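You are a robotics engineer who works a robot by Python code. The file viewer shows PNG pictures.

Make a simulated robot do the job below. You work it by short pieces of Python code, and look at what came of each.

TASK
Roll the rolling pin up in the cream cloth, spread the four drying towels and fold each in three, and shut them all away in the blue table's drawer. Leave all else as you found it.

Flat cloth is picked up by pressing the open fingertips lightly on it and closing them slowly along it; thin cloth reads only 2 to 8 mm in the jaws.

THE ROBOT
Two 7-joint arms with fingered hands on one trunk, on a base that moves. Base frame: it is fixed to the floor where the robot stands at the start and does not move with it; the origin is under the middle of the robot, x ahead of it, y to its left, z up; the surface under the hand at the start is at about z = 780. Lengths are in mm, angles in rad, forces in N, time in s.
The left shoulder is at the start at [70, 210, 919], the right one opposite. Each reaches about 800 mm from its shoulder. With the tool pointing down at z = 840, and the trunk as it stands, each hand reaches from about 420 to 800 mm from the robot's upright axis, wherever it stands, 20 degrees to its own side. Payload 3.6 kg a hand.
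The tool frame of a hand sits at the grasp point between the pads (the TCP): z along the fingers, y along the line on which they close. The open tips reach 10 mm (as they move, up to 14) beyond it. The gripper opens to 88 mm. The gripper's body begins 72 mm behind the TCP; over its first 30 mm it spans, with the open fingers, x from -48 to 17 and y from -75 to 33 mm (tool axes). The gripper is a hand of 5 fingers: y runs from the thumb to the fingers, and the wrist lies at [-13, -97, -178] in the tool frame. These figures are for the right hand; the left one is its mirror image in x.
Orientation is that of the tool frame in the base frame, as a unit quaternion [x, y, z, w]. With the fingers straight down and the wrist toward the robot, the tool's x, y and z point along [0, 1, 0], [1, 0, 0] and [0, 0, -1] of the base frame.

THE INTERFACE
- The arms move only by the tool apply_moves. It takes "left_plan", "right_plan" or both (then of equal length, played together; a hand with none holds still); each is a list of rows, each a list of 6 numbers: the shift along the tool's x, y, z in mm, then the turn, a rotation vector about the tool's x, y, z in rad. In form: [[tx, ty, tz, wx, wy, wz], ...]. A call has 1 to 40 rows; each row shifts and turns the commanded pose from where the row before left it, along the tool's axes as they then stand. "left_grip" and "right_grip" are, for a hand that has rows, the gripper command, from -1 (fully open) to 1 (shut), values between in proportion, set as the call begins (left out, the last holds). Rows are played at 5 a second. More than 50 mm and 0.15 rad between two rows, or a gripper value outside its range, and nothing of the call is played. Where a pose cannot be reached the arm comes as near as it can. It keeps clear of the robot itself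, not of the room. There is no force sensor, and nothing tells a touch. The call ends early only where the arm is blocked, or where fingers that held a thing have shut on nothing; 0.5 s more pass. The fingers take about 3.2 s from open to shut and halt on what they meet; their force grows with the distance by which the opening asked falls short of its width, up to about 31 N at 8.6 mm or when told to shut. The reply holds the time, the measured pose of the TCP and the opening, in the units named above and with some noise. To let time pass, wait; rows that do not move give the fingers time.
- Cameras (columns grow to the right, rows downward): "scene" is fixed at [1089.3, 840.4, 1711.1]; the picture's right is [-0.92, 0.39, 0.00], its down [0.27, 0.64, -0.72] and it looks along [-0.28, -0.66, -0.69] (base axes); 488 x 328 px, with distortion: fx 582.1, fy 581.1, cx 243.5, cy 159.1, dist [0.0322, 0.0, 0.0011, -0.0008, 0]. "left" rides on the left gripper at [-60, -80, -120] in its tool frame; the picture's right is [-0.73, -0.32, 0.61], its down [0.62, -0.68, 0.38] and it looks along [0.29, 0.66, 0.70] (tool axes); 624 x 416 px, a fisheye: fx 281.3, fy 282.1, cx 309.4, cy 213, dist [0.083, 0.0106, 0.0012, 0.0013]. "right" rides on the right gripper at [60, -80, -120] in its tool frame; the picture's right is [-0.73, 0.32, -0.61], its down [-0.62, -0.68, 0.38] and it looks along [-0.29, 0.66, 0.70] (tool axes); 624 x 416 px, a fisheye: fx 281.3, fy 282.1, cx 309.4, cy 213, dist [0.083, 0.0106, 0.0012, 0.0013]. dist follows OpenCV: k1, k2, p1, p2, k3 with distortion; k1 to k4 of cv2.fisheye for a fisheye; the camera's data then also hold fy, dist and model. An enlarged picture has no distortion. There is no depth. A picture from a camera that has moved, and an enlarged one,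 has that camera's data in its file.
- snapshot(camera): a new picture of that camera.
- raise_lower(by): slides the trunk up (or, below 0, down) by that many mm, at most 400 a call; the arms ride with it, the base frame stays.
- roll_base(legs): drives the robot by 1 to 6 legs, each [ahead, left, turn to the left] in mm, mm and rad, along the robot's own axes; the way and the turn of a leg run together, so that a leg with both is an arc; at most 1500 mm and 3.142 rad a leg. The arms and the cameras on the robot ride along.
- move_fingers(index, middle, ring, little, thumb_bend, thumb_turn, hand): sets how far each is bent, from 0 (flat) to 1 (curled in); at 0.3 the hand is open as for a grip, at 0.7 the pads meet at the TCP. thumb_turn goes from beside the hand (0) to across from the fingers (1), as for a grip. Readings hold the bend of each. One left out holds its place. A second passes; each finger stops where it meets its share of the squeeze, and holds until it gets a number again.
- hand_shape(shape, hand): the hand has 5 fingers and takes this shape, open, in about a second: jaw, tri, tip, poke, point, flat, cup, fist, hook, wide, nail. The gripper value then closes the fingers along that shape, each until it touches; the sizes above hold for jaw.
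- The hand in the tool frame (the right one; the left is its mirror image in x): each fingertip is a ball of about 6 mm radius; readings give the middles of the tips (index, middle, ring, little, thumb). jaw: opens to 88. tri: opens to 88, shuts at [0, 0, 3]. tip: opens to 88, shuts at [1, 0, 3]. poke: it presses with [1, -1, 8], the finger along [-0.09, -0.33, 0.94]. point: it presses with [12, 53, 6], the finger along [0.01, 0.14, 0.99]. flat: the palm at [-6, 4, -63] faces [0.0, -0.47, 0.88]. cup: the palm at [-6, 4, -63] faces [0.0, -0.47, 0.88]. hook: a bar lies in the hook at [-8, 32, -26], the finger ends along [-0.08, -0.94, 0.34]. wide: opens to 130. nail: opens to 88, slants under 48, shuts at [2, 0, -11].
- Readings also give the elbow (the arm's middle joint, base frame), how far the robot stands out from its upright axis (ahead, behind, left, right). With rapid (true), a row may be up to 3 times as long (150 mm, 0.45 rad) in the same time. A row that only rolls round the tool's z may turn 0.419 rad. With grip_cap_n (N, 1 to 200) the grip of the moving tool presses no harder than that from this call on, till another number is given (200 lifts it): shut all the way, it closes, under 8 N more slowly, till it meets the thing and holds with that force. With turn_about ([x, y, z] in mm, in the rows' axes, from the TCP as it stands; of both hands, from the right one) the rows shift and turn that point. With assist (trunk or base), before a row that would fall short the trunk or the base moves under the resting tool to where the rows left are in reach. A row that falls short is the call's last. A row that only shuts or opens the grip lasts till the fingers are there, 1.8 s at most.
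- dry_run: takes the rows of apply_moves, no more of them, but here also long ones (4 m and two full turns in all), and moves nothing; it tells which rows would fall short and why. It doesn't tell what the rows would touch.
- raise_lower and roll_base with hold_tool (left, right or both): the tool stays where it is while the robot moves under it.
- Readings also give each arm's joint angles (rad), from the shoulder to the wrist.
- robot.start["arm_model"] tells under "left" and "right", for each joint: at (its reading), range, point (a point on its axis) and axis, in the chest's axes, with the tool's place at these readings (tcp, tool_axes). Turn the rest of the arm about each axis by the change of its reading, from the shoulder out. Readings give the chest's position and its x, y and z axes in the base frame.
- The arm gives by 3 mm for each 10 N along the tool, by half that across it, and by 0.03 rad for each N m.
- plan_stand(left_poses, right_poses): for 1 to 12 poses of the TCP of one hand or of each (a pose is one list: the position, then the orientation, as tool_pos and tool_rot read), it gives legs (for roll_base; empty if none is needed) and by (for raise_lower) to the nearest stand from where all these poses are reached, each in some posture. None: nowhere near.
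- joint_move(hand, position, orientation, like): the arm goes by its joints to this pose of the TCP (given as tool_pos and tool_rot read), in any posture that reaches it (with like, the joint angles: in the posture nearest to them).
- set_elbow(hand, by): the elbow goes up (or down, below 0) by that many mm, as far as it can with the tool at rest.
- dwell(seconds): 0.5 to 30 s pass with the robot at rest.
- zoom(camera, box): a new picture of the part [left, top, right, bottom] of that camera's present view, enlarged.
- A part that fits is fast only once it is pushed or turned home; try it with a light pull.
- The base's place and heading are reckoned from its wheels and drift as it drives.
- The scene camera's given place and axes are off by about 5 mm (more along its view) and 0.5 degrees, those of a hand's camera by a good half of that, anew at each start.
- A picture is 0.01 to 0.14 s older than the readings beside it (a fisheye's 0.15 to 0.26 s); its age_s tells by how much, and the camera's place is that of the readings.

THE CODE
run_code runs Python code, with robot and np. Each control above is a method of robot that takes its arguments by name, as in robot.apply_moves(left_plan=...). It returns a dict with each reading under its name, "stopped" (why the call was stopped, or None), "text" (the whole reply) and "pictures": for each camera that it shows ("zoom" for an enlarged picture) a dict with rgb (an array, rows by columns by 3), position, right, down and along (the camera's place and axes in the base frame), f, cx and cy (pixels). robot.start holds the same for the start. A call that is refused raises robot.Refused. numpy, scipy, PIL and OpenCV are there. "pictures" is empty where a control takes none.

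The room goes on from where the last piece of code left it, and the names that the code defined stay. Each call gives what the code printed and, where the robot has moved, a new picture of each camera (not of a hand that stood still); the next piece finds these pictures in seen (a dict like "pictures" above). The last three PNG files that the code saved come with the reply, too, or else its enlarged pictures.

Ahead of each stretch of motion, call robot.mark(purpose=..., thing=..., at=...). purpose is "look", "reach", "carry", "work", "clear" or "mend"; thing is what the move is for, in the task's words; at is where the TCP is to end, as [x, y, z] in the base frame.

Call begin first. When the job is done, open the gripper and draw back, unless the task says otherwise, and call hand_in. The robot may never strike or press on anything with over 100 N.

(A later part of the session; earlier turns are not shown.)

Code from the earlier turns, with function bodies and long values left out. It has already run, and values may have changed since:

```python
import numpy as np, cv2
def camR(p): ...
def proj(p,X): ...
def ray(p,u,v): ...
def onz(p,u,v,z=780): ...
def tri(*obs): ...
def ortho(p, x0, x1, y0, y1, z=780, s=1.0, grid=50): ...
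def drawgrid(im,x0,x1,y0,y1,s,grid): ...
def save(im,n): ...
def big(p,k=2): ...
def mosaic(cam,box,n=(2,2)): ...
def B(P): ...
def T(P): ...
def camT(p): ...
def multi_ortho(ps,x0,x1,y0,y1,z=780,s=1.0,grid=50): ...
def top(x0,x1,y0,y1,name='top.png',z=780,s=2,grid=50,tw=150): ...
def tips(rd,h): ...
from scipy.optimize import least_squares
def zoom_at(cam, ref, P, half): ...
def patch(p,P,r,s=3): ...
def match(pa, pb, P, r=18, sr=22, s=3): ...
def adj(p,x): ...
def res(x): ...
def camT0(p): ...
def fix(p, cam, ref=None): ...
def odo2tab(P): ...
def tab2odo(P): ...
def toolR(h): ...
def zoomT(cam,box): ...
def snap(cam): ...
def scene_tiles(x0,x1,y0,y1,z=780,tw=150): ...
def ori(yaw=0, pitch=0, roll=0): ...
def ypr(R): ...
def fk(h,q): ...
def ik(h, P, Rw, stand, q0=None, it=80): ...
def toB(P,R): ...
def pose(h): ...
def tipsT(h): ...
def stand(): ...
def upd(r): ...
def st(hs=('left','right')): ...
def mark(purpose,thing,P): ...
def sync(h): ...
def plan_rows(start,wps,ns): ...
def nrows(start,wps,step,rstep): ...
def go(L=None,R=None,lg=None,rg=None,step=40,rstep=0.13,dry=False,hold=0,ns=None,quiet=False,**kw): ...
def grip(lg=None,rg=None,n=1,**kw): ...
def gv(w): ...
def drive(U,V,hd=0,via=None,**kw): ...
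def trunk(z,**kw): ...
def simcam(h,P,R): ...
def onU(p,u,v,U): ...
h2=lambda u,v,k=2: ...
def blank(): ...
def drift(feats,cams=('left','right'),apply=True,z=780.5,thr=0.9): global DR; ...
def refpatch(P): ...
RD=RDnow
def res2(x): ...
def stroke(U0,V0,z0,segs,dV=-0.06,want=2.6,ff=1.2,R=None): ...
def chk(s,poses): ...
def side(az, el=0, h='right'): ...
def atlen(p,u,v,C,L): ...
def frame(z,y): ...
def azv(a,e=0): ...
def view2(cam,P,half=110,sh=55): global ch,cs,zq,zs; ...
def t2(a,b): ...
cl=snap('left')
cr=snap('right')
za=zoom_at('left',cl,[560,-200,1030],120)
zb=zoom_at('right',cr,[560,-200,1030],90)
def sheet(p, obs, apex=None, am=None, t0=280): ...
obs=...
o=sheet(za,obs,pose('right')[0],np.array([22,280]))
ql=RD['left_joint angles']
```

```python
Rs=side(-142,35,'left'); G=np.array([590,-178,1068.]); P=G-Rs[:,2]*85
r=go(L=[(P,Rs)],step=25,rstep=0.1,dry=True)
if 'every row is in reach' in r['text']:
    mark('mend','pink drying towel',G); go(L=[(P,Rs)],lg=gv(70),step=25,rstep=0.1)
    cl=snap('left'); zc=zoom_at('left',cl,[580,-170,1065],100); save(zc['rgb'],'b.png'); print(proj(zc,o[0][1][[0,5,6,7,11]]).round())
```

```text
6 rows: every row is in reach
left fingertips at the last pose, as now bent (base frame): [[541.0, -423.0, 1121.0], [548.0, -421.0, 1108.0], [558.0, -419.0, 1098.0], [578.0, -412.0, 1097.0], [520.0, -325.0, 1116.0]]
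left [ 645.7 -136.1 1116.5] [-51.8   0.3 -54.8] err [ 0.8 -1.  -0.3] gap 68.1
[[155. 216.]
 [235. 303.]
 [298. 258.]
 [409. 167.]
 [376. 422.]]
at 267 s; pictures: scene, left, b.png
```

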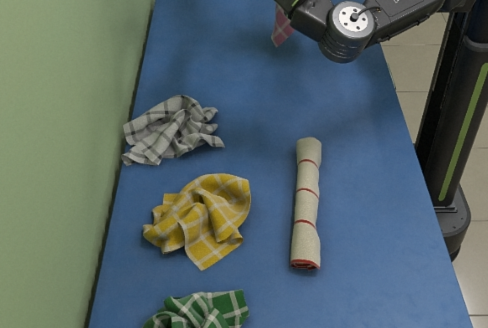

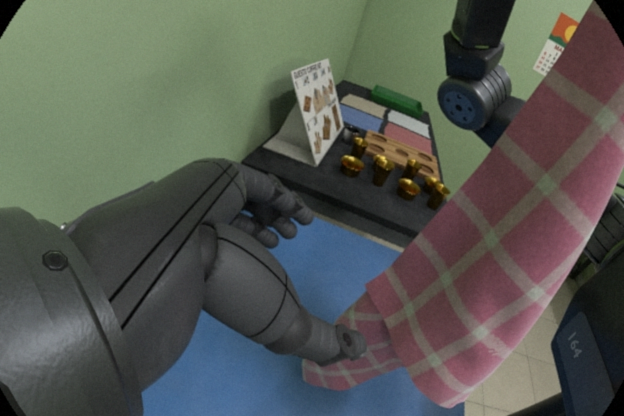

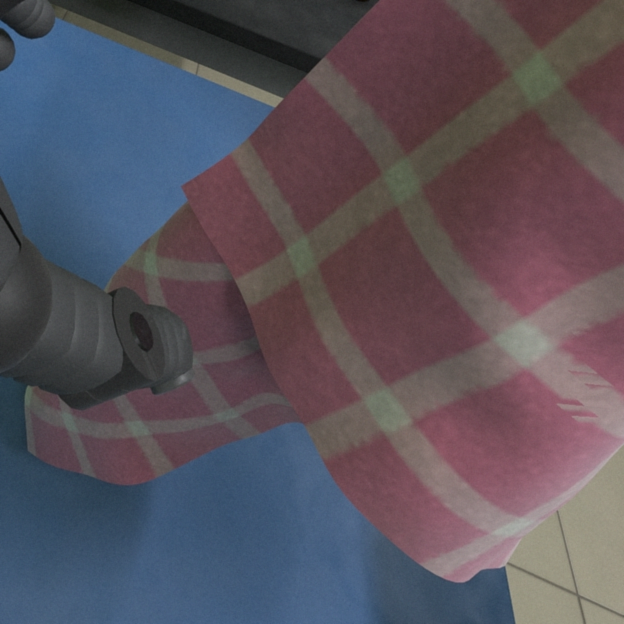

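```python
for n,a,b in[('C',(199,224),(182,187)),('e26',(243,209),(241,149)),('e72',(308,174),(317,68)),('b38',(226,290),(243,292)),('x38,26',(272,272),(302,259)),('x38,72',(352,233),(403,182)),('x84,26',(315,354),(385,410)),('x84,72',(409,318),(523,342)),('inner',(150,271),(150,262))]:
    print(n,tri((za,*a),(zc,*b)))
blank()
```

```text
C (array([ 602.2, -202.8, 1043.1]), [0.5, 0.5])
e26 (array([ 591.7, -206.8, 1068.2]), [1.0, 1.0])
e72 (array([ 585.2, -209.6, 1108.9]), [0.4, 0.4])
b38 (array([ 572.5, -178.6, 1034.1]), [0.0, 0.0])
x38,26 (array([ 565.6, -179.5, 1060.8]), [0.5, 0.5])
x38,72 (array([ 559.7, -179.7, 1106.1]), [0.4, 0.4])
x84,26 (array([ 538.6, -146.3, 1056.2]), [0.2, 0.2])
x84,72 (array([ 529.5, -150.2, 1099.9]), [0.1, 0.1])
inner (array([ 597.7, -200.9,  996.8]), [0.9, 0.9])
at 267 s; pictures: a.png
```

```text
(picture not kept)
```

```python
wl=[([670,-70,1090],side(-105,45,'left')),([640,-90,980],ori(-20,5,-20)),([620,-170,900],ori(-50,3))]
wr=[([560,-240,1325],ori(85,35)),([590,-330,1285],ori(55,35)),([610,-480,1190],ori(30,32))]
r=go(L=wl,R=wr,step=28,rstep=0.12,dry=True)
if 'every row is in reach' in r['text']:
    mark('mend','pink drying towel',wl[-1][0]); go(L=wl,R=wr,lg=gv(44),step=28,rstep=0.12); print(RD['right_fingertips'])
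    cl=snap('left'); a=ortho(cl,480,760,-520,-200,782,2.5,25); b=multi_ortho(scene_tiles(480,760,-520,-200,782,90),480,760,-520,-200,782,2.5,25); save(np.hstack([a,b]),'e.png')
```

```text
18 rows: every row is in reach
left fingertips at the last pose, as now bent (base frame): [[505.0, -437.0, 899.0], [518.0, -433.0, 899.0], [532.0, -430.0, 901.0], [544.0, -426.0, 916.0], [486.0, -357.0, 895.0]]
right fingertips at the last pose, as now bent (base frame): [[366.0, -667.0, 1189.0], [365.0, -685.0, 1187.0], [363.0, -698.0, 1190.0], [361.0, -711.0, 1199.0], [361.0, -674.0, 1187.0]]
left [ 622.7 -172.6  900.2] [-50.1   3.3   0.2] err [ 2.7 -2.6  0.2] gap 43.5
right [ 609.5 -480.7 1190.6] [29.8 31.9  0.1] err [-0.5 -0.7  0.6] gap 0.0
[[6.3, 3.5, 4.3], [-10.8, -0.7, 3.6], [-22.3, -2.2, 0.3], [-35.5, 0.2, -9.8], [0.7, -2.9, 1.8]]
at 273 s; pictures: scene, right, left, e.png
```

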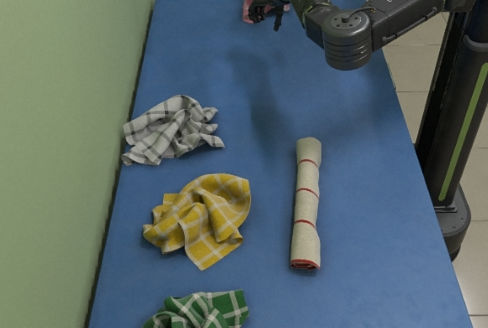

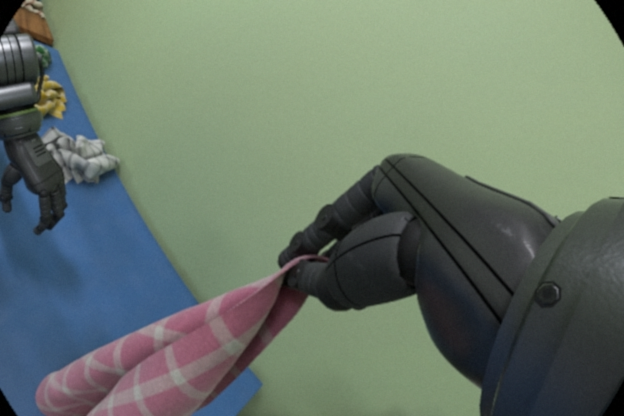

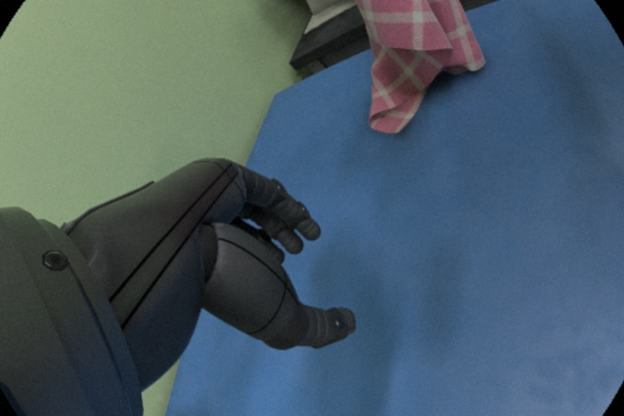

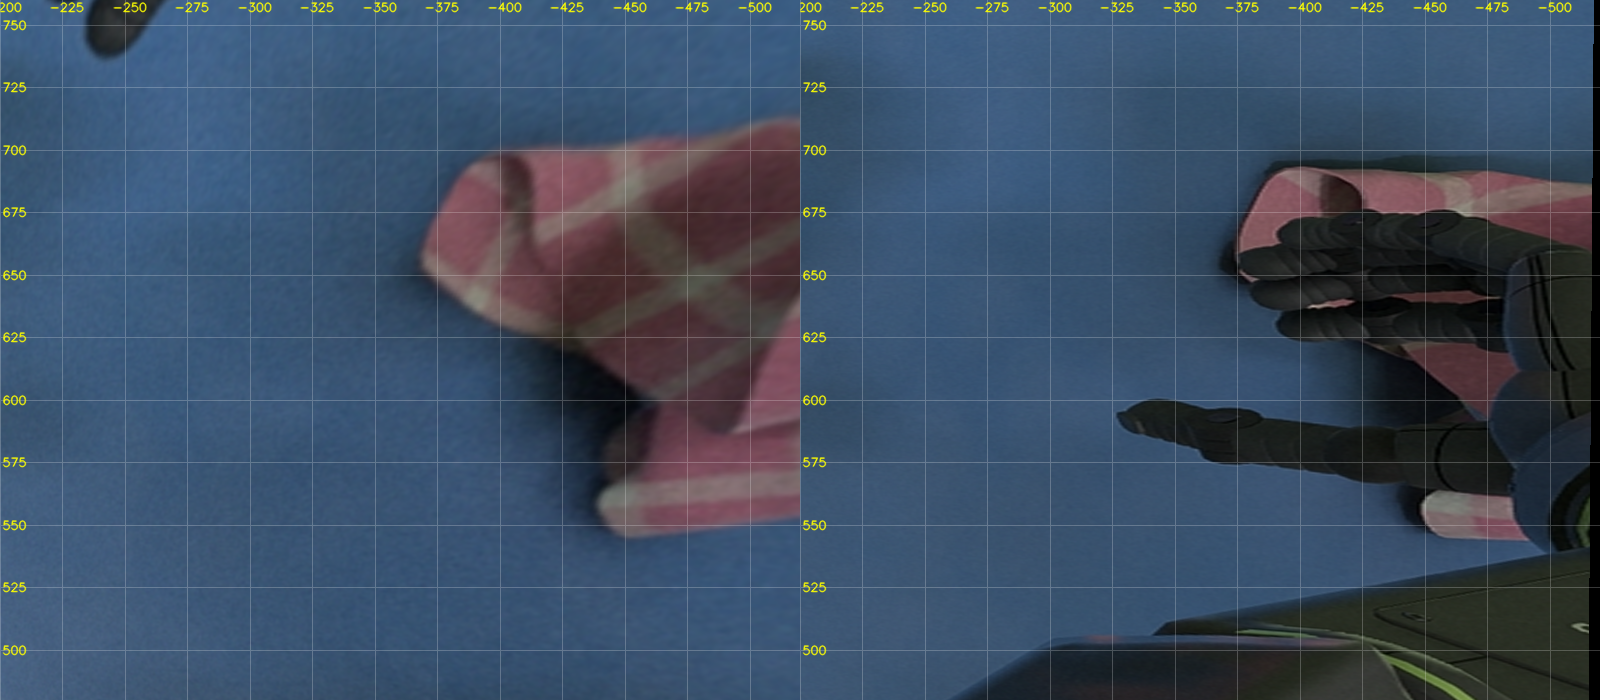

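```python
sync('left'); zc=zoomT('left',[340,0,500,150]); save(big(zc,1.5),'b.png')
```

```text
at 273 s; pictures: b.png
```

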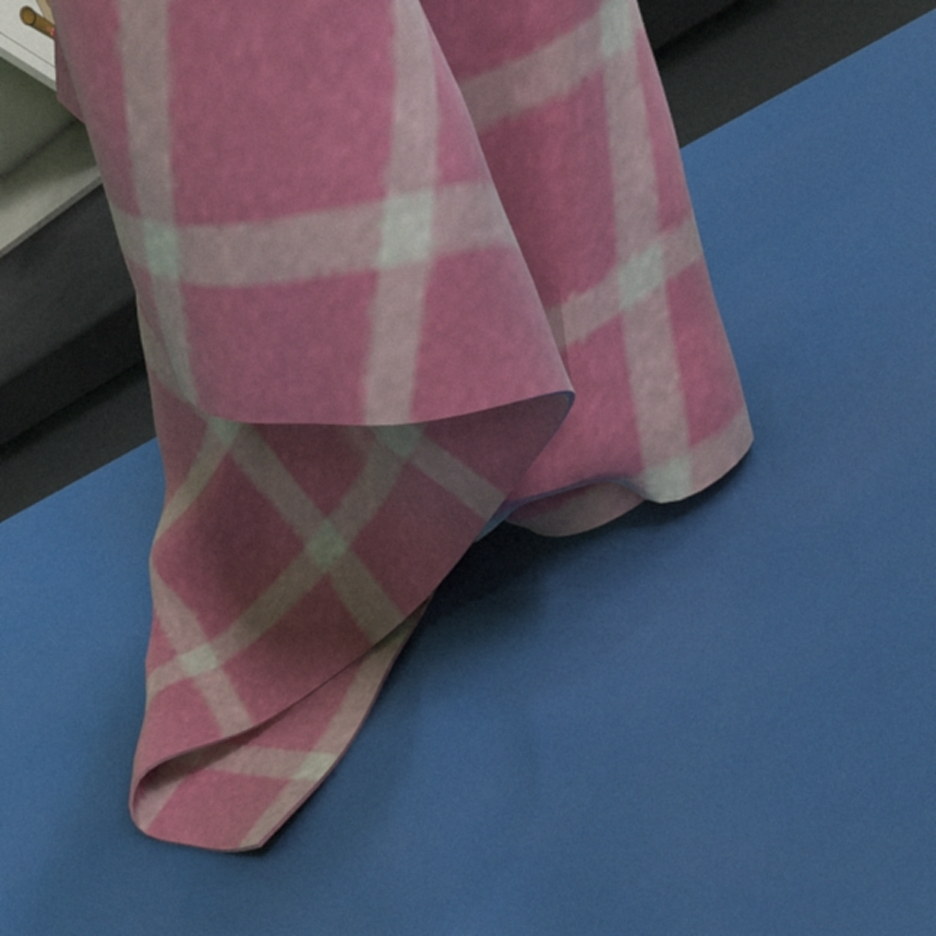

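```python
def yv(yaw): return np.array([np.cos(np.radians(yaw)),np.sin(np.radians(yaw)),0])
RA=ori(-42,2); PA=np.array([652,-379,787.6])+yv(-42)*23
mark('reach','pink drying towel',PA)
go(L=[(PA-yv(-42)*20+[0,0,45],RA),(PA-yv(-42)*8+[0,0,12],RA)],lg=gv(35),step=[40,18])
cl=snap('left'); save(ortho(zoom_at('left',cl,PA,130),610,730,-450,-330,782,5,10),'e.png')
```

```text
left [ 663.9 -387.7  799.9] [-41.9   2.2   0.1] err [0.7 1.4 0.3] gap 35.9
at 276 s; pictures: scene, left, e.png
```

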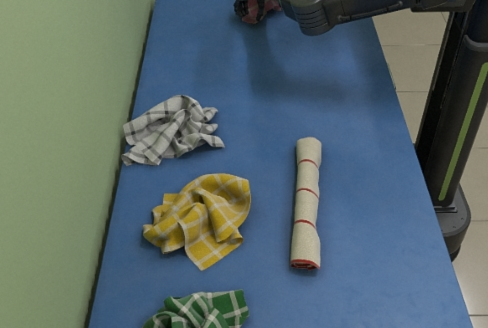

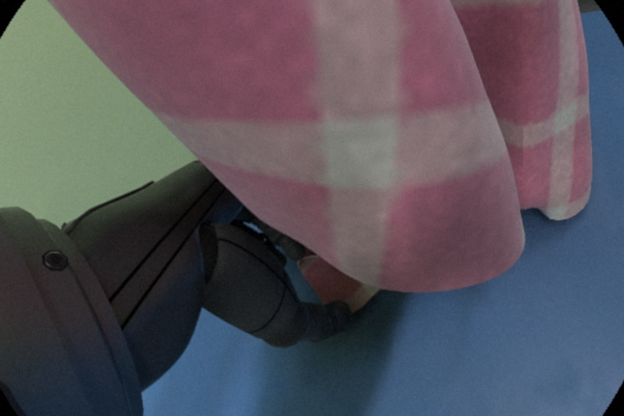

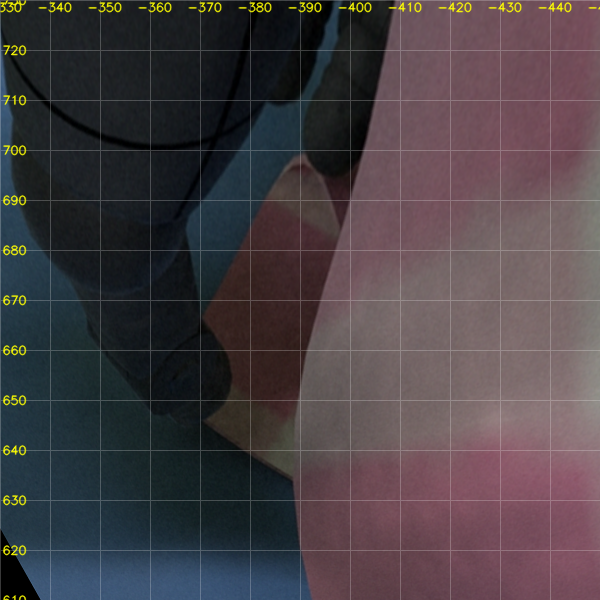

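```python
PA=np.array([651,-376,787.4])+yv(-42)*23
go(L=[(PA+[0,0,4],RA),(PA,RA)],step=[10,4]); print(tipsT('left').round(1).tolist())
grip(lg=1,n=1,grip_cap_n=15); print(RD['left_fingertips'],RD['clock'])
go(L=[(PA+[-5,25,35],RA)],step=12); print(RD['left_fingertips']); blank()
```

```text
left [ 668.  -390.1  790.6] [-41.9   2.1   0. ] err [-0.1  1.3  3.2] gap 36.3
[[682.0, -409.0, 788.2], [691.1, -398.8, 787.9], [701.3, -389.8, 790.3], [710.7, -379.7, 801.2], [649.2, -373.7, 787.6]]
gaps 0.0 0.0
[[-5.2, -1.2, 1.9], [9.2, 2.1, 2.6], [23.2, -0.4, 0.0], [35.4, 0.5, -9.8], [0.6, -5.5, 2.8]] 279.1
left [ 663.6 -365.1  822.5] [-41.9   2.2   0.1] err [0.5 1.3 0.1] gap 0.0
[[-3.3, -1.1, 1.8], [7.5, 1.7, 3.0], [23.2, -0.4, 0.0], [35.4, 0.5, -9.8], [2.3, -4.5, 3.3]]
at 281 s; pictures: scene, left, a.png
```

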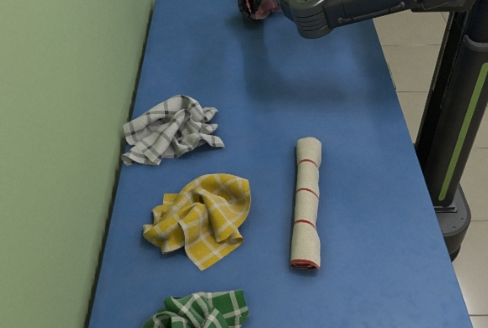

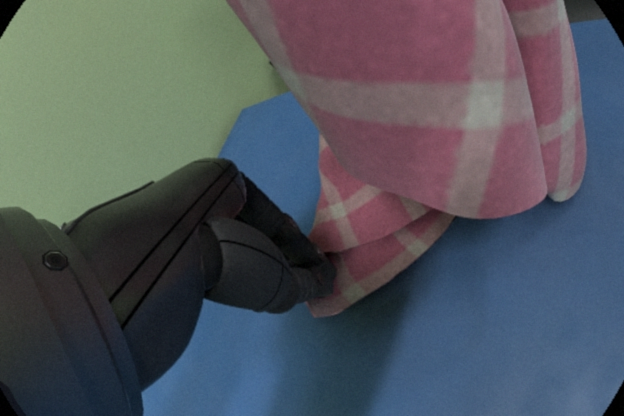

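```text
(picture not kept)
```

```python
wl=[([650,-200,940],ori(-40,12)),([630,-42,1090],ori(-35,25))]
wr=[([620,-485,1170],ori(28,30)),([630,-490,1090],ori(25,27))]
r=go(L=wl,R=wr,step=28,dry=True)
if 'every row is in reach' in r['text']:
    mark('work','pink drying towel',wl[-1][0]); go(L=wl,R=wr,step=28); print(RD['left_fingertips'],RD['right_fingertips'])
```

```text
16 rows: every row is in reach
left fingertips at the last pose, as now bent (base frame): [[554.0, -281.0, 1087.0], [565.0, -278.0, 1087.0], [575.0, -266.0, 1089.0], [585.0, -257.0, 1098.0], [556.0, -275.0, 1084.0]]
right fingertips at the last pose, as now bent (base frame): [[381.0, -685.0, 1089.0], [378.0, -703.0, 1087.0], [375.0, -715.0, 1090.0], [373.0, -728.0, 1100.0], [375.0, -691.0, 1088.0]]
left [ 629.2  -39.9 1089.2] [-34.9  25.1  -0.3] err [-0.8  2.1 -0.8] gap 0.0
right [ 629.3 -489.3 1091.3] [24.7 27.3  0.1] err [-0.7  0.7  1.3] gap 0.0
[[-3.3, -1.8, 1.8], [8.4, 0.6, 2.4], [23.2, -0.4, 0.0], [35.4, 0.5, -9.8], [2.3, -4.5, 3.3]] [[6.3, 3.5, 4.3], [-10.8, -0.7, 3.6], [-22.3, -2.2, 0.3], [-35.5, 0.2, -9.8], [0.7, -2.9, 1.8]]
at 285 s; pictures: scene, right, left
```

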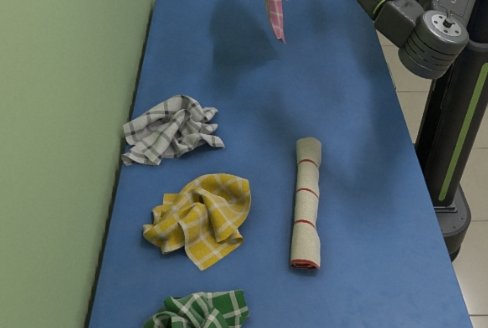

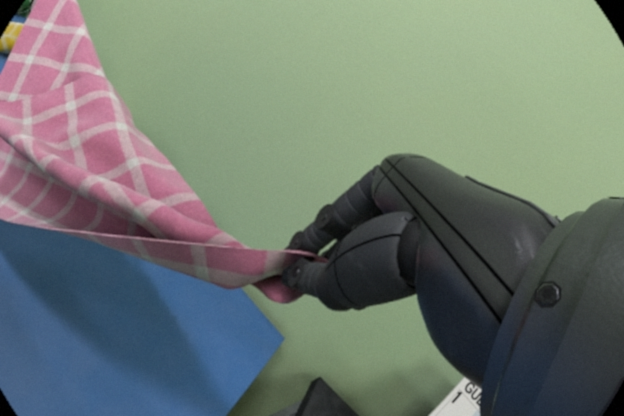

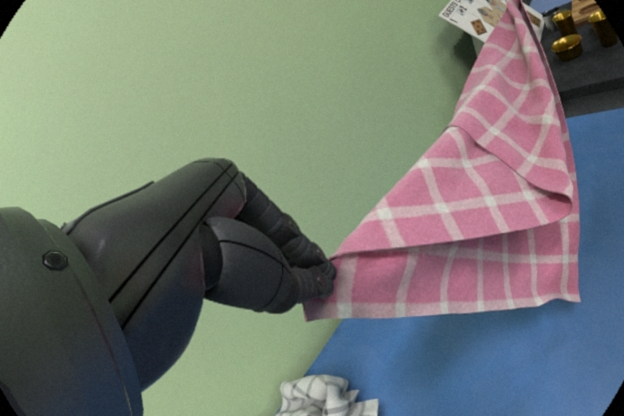

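```python
wl=[([640,-42,1030],ori(-35,22)),([740,-45,900],ori(-30,12)),([850,-50,800],ori(-25,5))]
wr=[([640,-490,1030],ori(25,24)),([740,-490,910],ori(20,14)),([840,-485,830],ori(15,8))]
r=go(L=wl,R=wr,step=28,dry=True)
if 'every row is in reach' in r['text']:
    mark('work','pink drying towel',wl[-1][0]); go(L=wl,R=wr,step=28)
    cl=snap('left'); cr=snap('right'); b=multi_ortho(scene_tiles(520,900,-540,0,782,110),520,900,-540,0,782,1.8,50); a=ortho(cl,520,900,-540,0,782,1.8,50); save(np.hstack([a,b]),'e.png')
```

```text
15 rows: every row is in reach
left fingertips at the last pose, as now bent (base frame): [[752.0, -375.0, 797.0], [762.0, -370.0, 797.0], [772.0, -359.0, 799.0], [782.0, -350.0, 809.0], [754.0, -370.0, 796.0]]
right fingertips at the last pose, as now bent (base frame): [[576.0, -766.0, 828.0], [569.0, -783.0, 827.0], [566.0, -795.0, 831.0], [565.0, -808.0, 841.0], [569.0, -771.0, 829.0]]
left [849.8 -47.1 799.3] [-24.9   5.   -0.2] err [-0.2  2.9 -0.7] gap 0.0
right [ 840.2 -485.2  831.2] [14.7  8.  -0. ] err [ 0.2 -0.2  1.2] gap 0.0
at 290 s; pictures: scene, right, left, e.png
```

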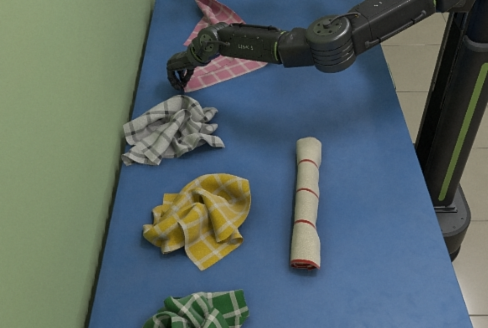

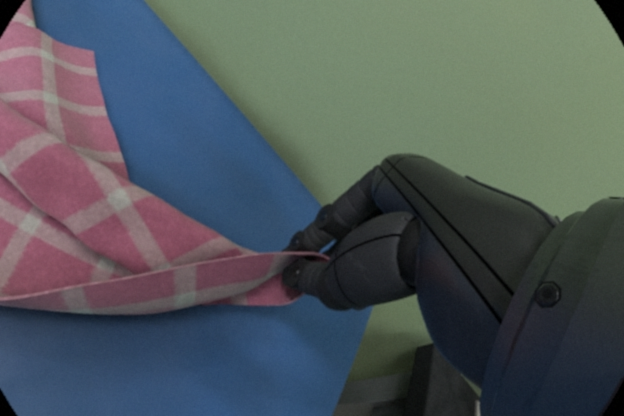

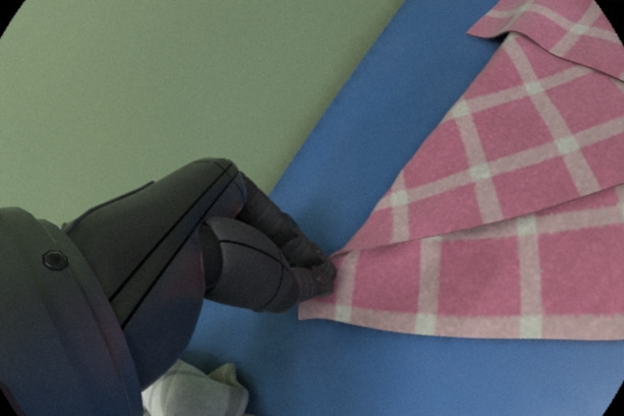

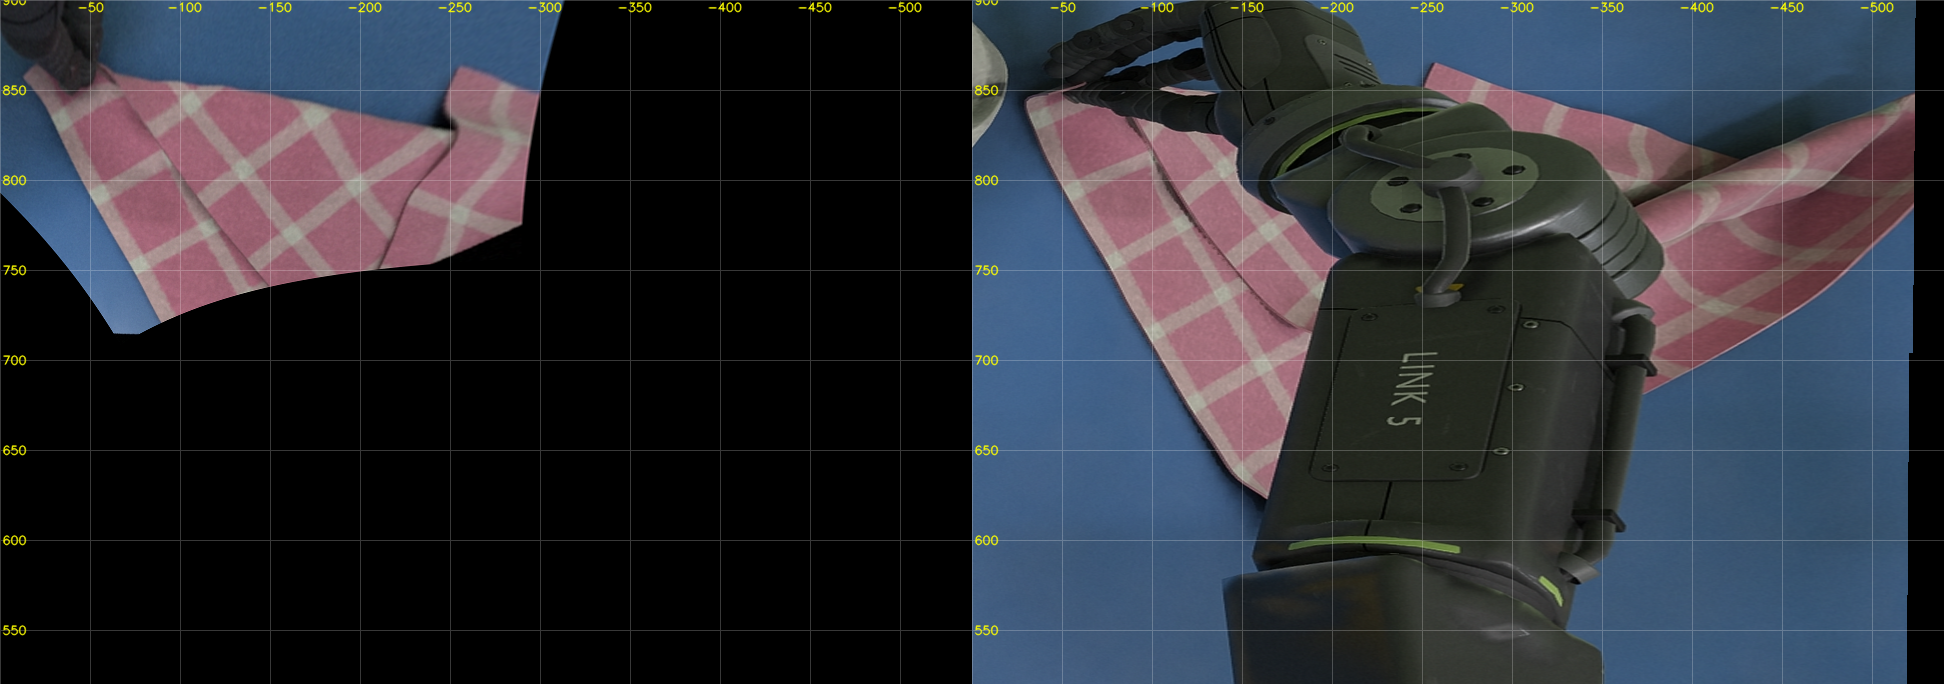

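```python
mark('clear','pink drying towel',[830,-130,880])
grip(lg=gv(42),n=3)
go(L=[([848,-50,835],ori(-28,5)),([790,-150,880],ori(-65,3))],step=[15,35])
mark('reach','pink drying towel',[845,-283,790])
trunk(1060,hold_tool='both'); drive(225,-250,0,hold_tool='right')
cl=snap('left'); cr=snap('right')
a=ortho(zoom_at('left',cl,[840,-290,782],120),760,900,-380,-210,782,4,10); b=multi_ortho(scene_tiles(760,900,-380,-210,782,80),760,900,-380,-210,782,4,10); save(np.hstack([a,b]),'e.png')
```

```text
gaps 41.6 0.0
left [ 789.7 -147.2  879.7] [-64.8   2.7  -0. ] err [-0.3  2.8 -0.3] gap 41.6
left [ 847.4 -208.5  879.6] [-64.8   2.7  -0. ] gap 41.6 q [ 1.46  0.47 -1.4   1.25  1.71 -1.01 -0.44]
right [ 839.1 -483.4  831.1] [14.6  7.9 -0.1] gap 0.0 q [ 1.25  0.96 -1.34  1.71  0.96 -0.88  0.63]
stand [ 222.9 -248.8   -0.3 1060. ] t 297.5
at 298 s; pictures: scene, left, e.png
```

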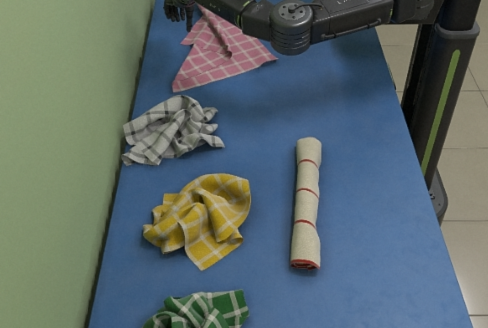

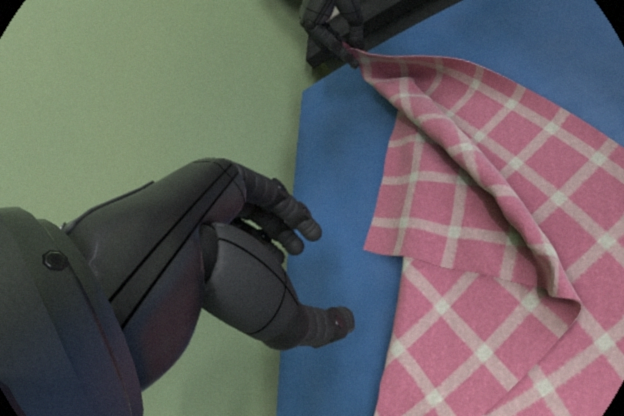

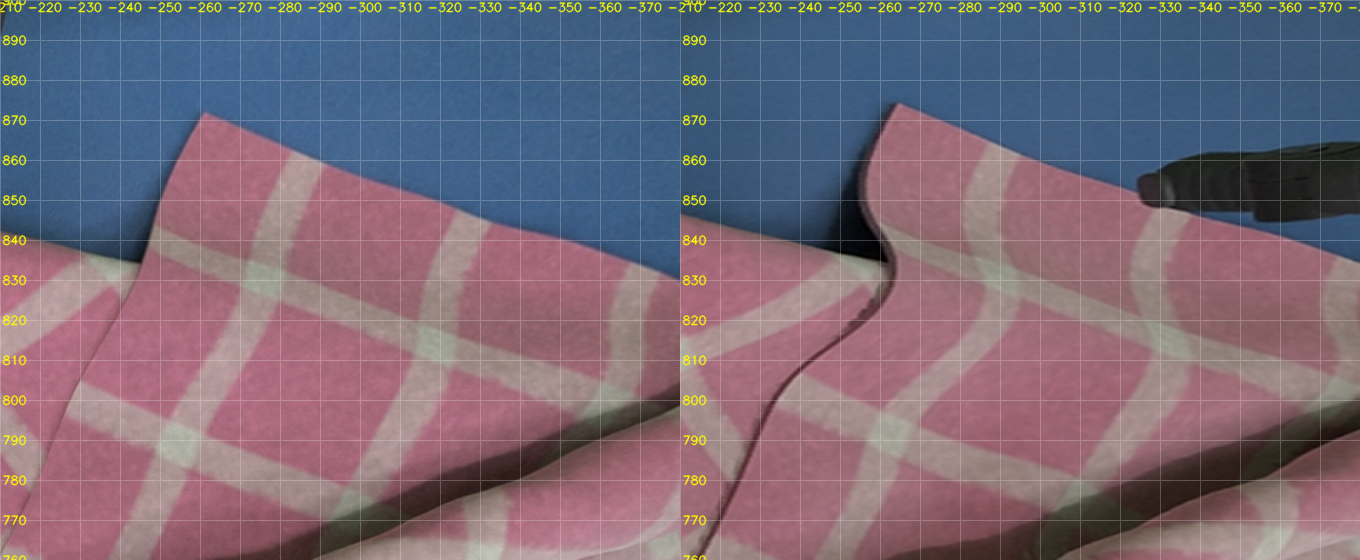

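```python
def pinch(h,thumb,yaw,gap=38,pitch=2.0,roll=0,z=787.5,cap=15,via=None,close=True):
    R=ori(yaw,pitch,roll); P=np.array([thumb[0],thumb[1],z])+yv(yaw)*(gap/2+6); return P,R
PA,RA=pinch('left',(843,-259),-88,36,roll=3)
r=go(L=[(PA+[0,0,15],RA),(PA,RA)],dry=True)
if 'every row is in reach' in r['text']:
    go(L=[(PA+[0,3,45],RA),(PA+[0,0,10],RA),(PA,RA)],lg=gv(36),step=[35,18,4]); print(tipsT('left').round(1).tolist())
    cl=snap('left'); a=zoom_at('left',cl,PA,90)['rgb']
    grip(lg=1,n=1,grip_cap_n=15); print(RD['left_fingertips'])
    go(L=[(PA+[0,3,40],RA)],step=12); print(RD['left_fingertips'])
    cl=snap('left'); save(np.hstack([a,zoom_at('left',cl,PA+[0,0,30],110)['rgb']]),'b.png')
```

```text
5 rows: every row is in reach
left fingertips at the last pose, as now bent (base frame): [[641.0, -612.0, 785.0], [654.0, -617.0, 786.0], [667.0, -622.0, 790.0], [677.0, -627.0, 802.0], [666.0, -562.0, 784.0]]
left [ 843.6 -283.9  790.6] [-88.    1.8   3.2] err [-0.3 -0.9  3.1] gap 36.3
[[839.9, -307.2, 788.0], [853.3, -307.9, 788.7], [867.2, -307.2, 792.8], [878.5, -308.4, 803.6], [842.0, -259.1, 787.8]]
gaps 0.0 0.0
[[-6.3, -0.6, 2.9], [10.0, -0.9, 2.5], [23.3, -0.8, 0.6], [36.2, 0.4, -9.8], [2.1, 0.9, 2.5]]
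left [ 844.4 -280.1  827.9] [-88.    2.    3.1] err [ 0.6 -0.2  0.4] gap 0.0
[[-5.5, 4.2, 4.3], [9.7, 1.4, 3.1], [22.2, 1.5, -0.1], [36.2, 3.7, -10.1], [1.3, -0.8, 2.5]]
at 304 s; pictures: scene, left, b.png
```

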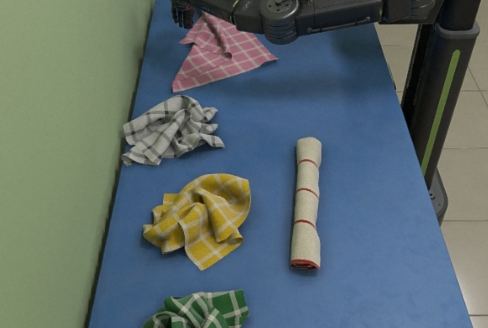

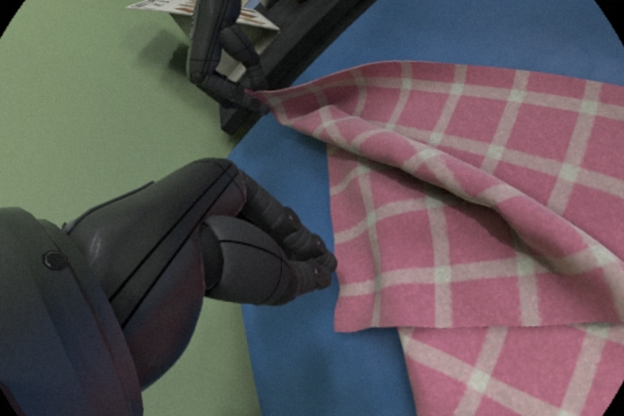

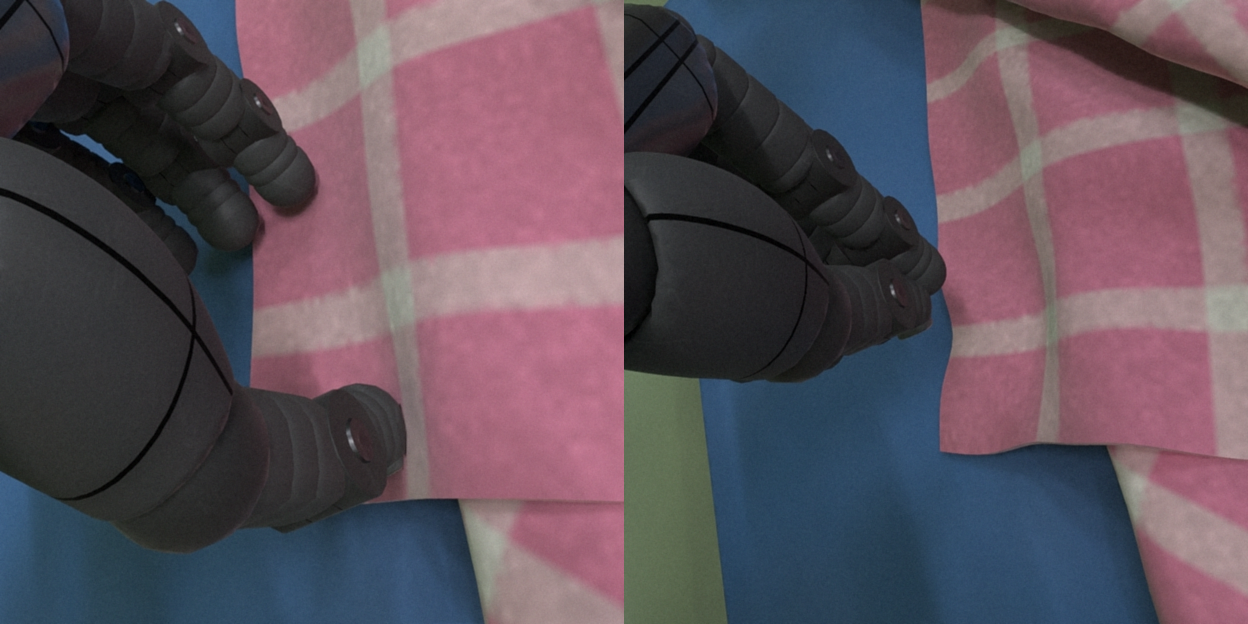

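```python
cl=snap('left'); a=ortho(cl,790,930,-340,-210,782,4,10); save(a,'e.png')
```

```text
at 304 s; pictures: e.png
```

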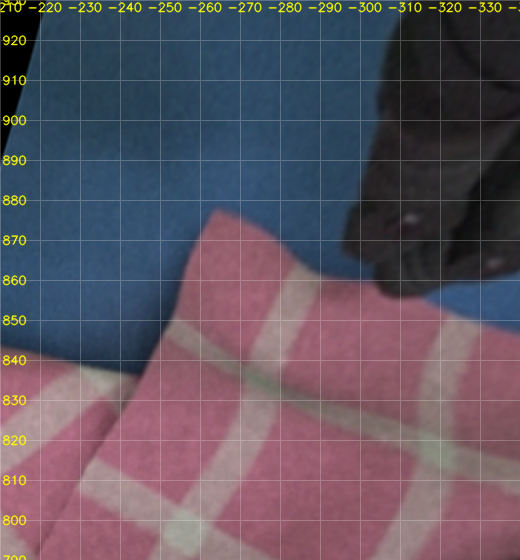

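```python
Rd=ori(-20,-14); y_=yv(-20); P0=np.array([858,-275,795.])-y_*24.5; P1=P0+y_*46
PA=np.array([P1[0],P1[1],787.6])-y_*1.5; RA=ori(-20,2)
r=go(L=[(P0+[0,0,18],Rd),(P0,Rd),(P1,Rd),(PA,RA)],dry=True)
if 'every row is in reach' in r['text']:
    mark('mend','pink drying towel',PA)
    go(L=[(P0+[0,0,18],Rd),(P0,Rd),(P1,Rd)],lg=gv(40),step=[20,6,10]); print(tipsT('left').round(1).tolist())
    cl=snap('left'); save(zoom_at('left',cl,P1,120)['rgb'],'b.png')
```

```text
16 rows: every row is in reach
left fingertips at the last pose, as now bent (base frame): [[685.0, -608.0, 784.0], [694.0, -594.0, 785.0], [703.0, -585.0, 788.0], [714.0, -577.0, 798.0], [686.0, -599.0, 787.0]]
left [ 878.1 -283.   796.3] [-20.3 -13.9  -0.2] err [-0.1 -0.7  1.3] gap 39.6
[[899.1, -295.9, 788.0], [903.4, -282.9, 786.8], [909.2, -270.1, 790.1], [918.5, -259.3, 798.7], [852.9, -273.3, 801.7]]
at 309 s; pictures: scene, left, b.png
```

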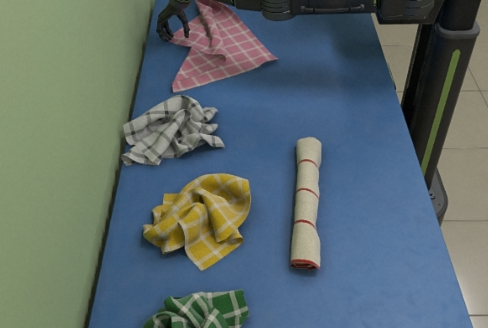

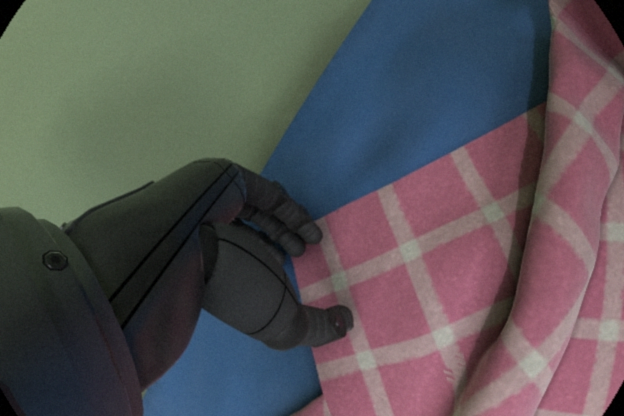

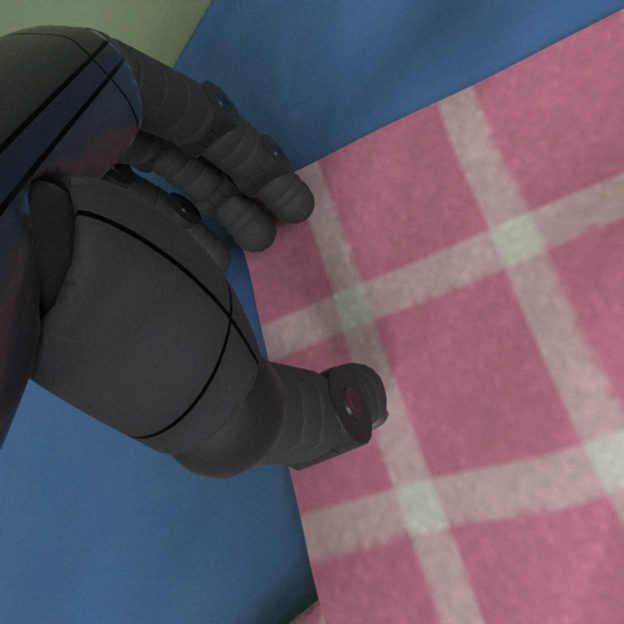

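```python
PA[2]=788.2
go(L=[(PA,RA)],rstep=0.09); print(tipsT('left').round(1).tolist()); t0=RD['clock']
grip(lg=1,n=1,grip_cap_n=7); print(RD['left_fingertips'],RD['clock']-t0)
cl=snap('left'); save(zoom_at('left',cl,PA,90)['rgb'],'b.png')
```

```text
left [ 876.5 -282.3  790.2] [-19.8   2.    0.1] err [-0.3 -0.5  2. ] gap 40.5
[[900.1, -296.0, 787.9], [903.4, -282.5, 787.6], [908.2, -269.4, 791.2], [914.9, -257.7, 800.9], [852.1, -272.6, 787.3]]
gaps 0.0 0.0
[[-6.4, 0.4, 3.4], [9.1, -2.2, 2.6], [23.4, -0.5, 1.0], [35.8, 1.0, -9.7], [1.0, -4.3, 3.2]] 2.7000000000000455
at 313 s; pictures: scene, left, b.png
```

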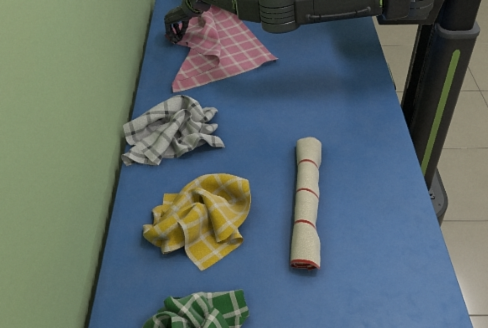

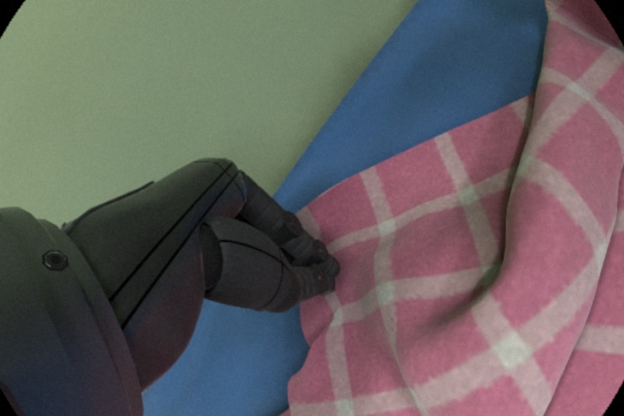

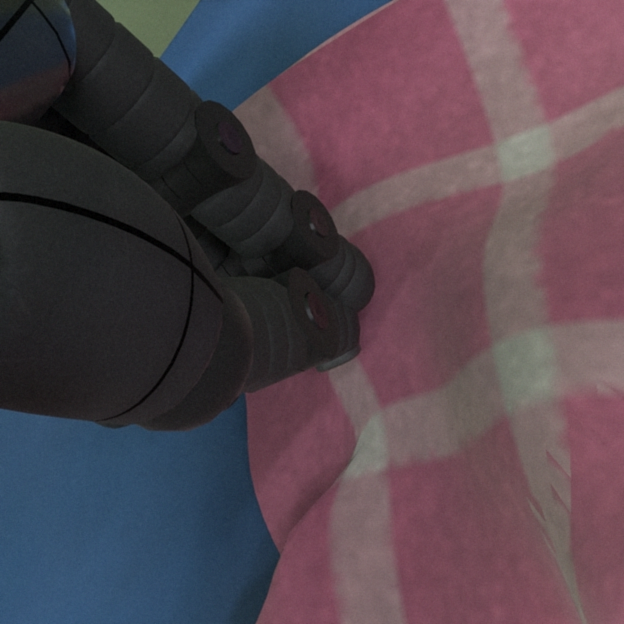

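```python
go(L=[(PA+[-10,5,45],RA)],lg=1,step=12,grip_cap_n=14); print(RD['left_fingertips'])
cl=snap('left'); save(zoom_at('left',cl,PA+[-10,5,35],120)['rgb'],'b.png')
```

```text
left [ 866.1 -277.   833.8] [-19.9   2.2   0.1] err [-0.7 -0.2  0.6] gap 0.0
[[-5.0, 1.8, 3.3], [9.9, 2.5, 3.7], [23.2, 1.5, 0.7], [36.2, 4.2, -9.9], [2.0, -1.5, 1.5]]
at 315 s; pictures: scene, left, b.png
```

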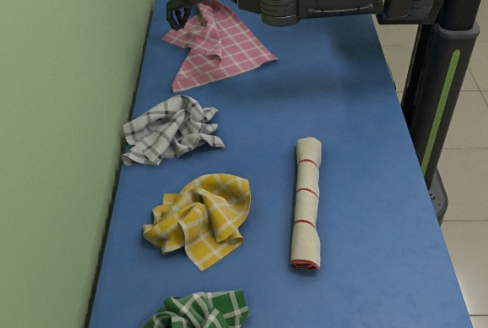

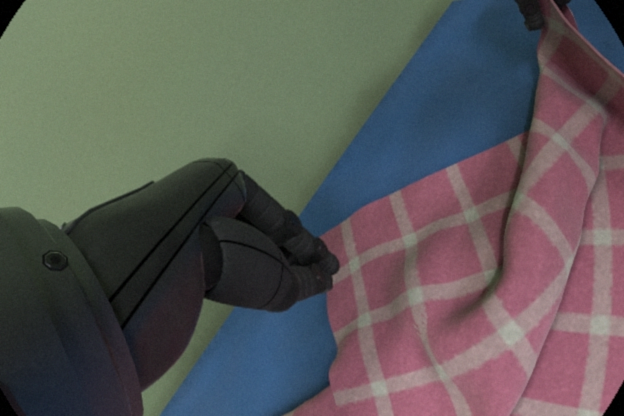

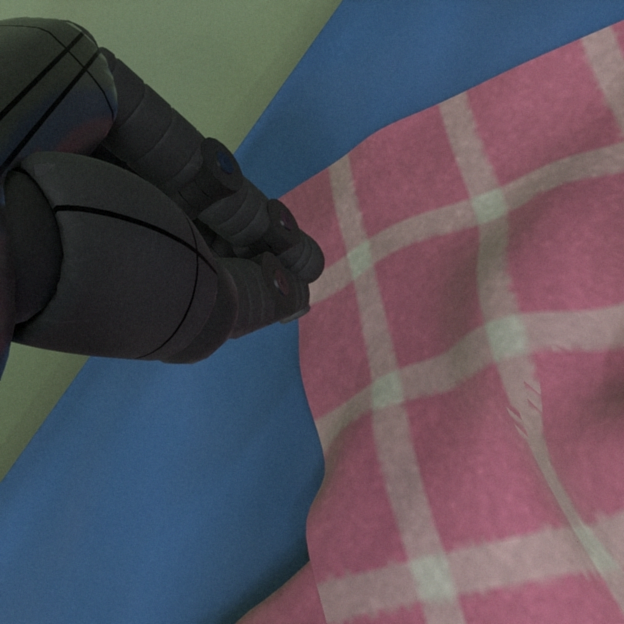

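```python
a=ortho(cl,820,980,-370,-210,782,4,10); b=multi_ortho(scene_tiles(820,980,-370,-210,782,80),820,980,-370,-210,782,4,10); save(np.hstack([a,b]),'e.png')
```

```text
at 315 s; pictures: e.png
```

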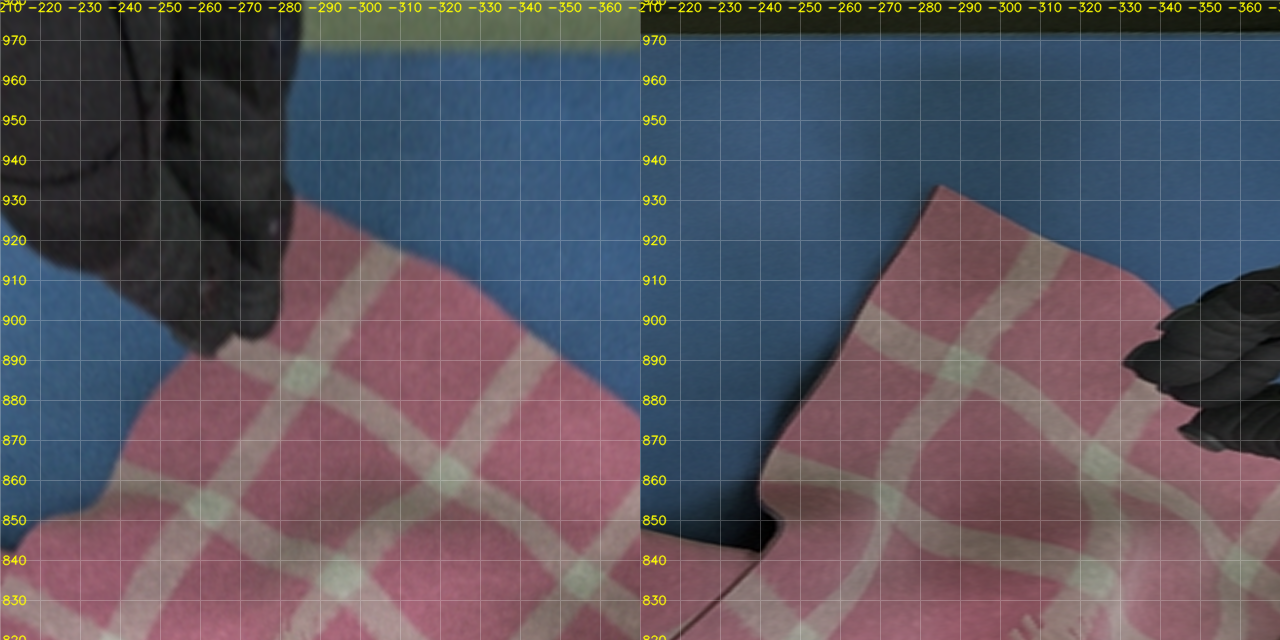

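```python
RA=ori(-31,0.3); PA=np.array([914,-293.6,785.8])-yv(-31)*27
go(L=[(PA+[0,0,16],RA),(PA,RA)],lg=gv(42),ns=[6,3]); print(tipsT('left').round(1).tolist())
grip(lg=1,n=8,grip_cap_n=200); print(RD['left_fingertips'],pose('left')[0])
cl=snap('left'); save(zoom_at('left',cl,PA,90)['rgb'],'b.png')
```

```text
left [ 890.8 -280.2  789.7] [-31.    0.7  -0.2] err [-0.  -0.5  3.9] gap 42.1
[[911.5, -298.6, 786.8], [918.4, -284.6, 786.8], [925.9, -273.1, 789.9], [933.7, -264.4, 800.1], [865.7, -265.9, 787.4]]
gaps 0.0 0.0
[[-4.9, 0.4, 3.4], [8.9, -2.2, 2.2], [22.9, -0.6, 0.0], [35.4, 0.8, -10.2], [0.7, -8.9, 1.9]] [ 890.538 -280.306  789.7  ]
at 321 s; pictures: scene, left, b.png
```

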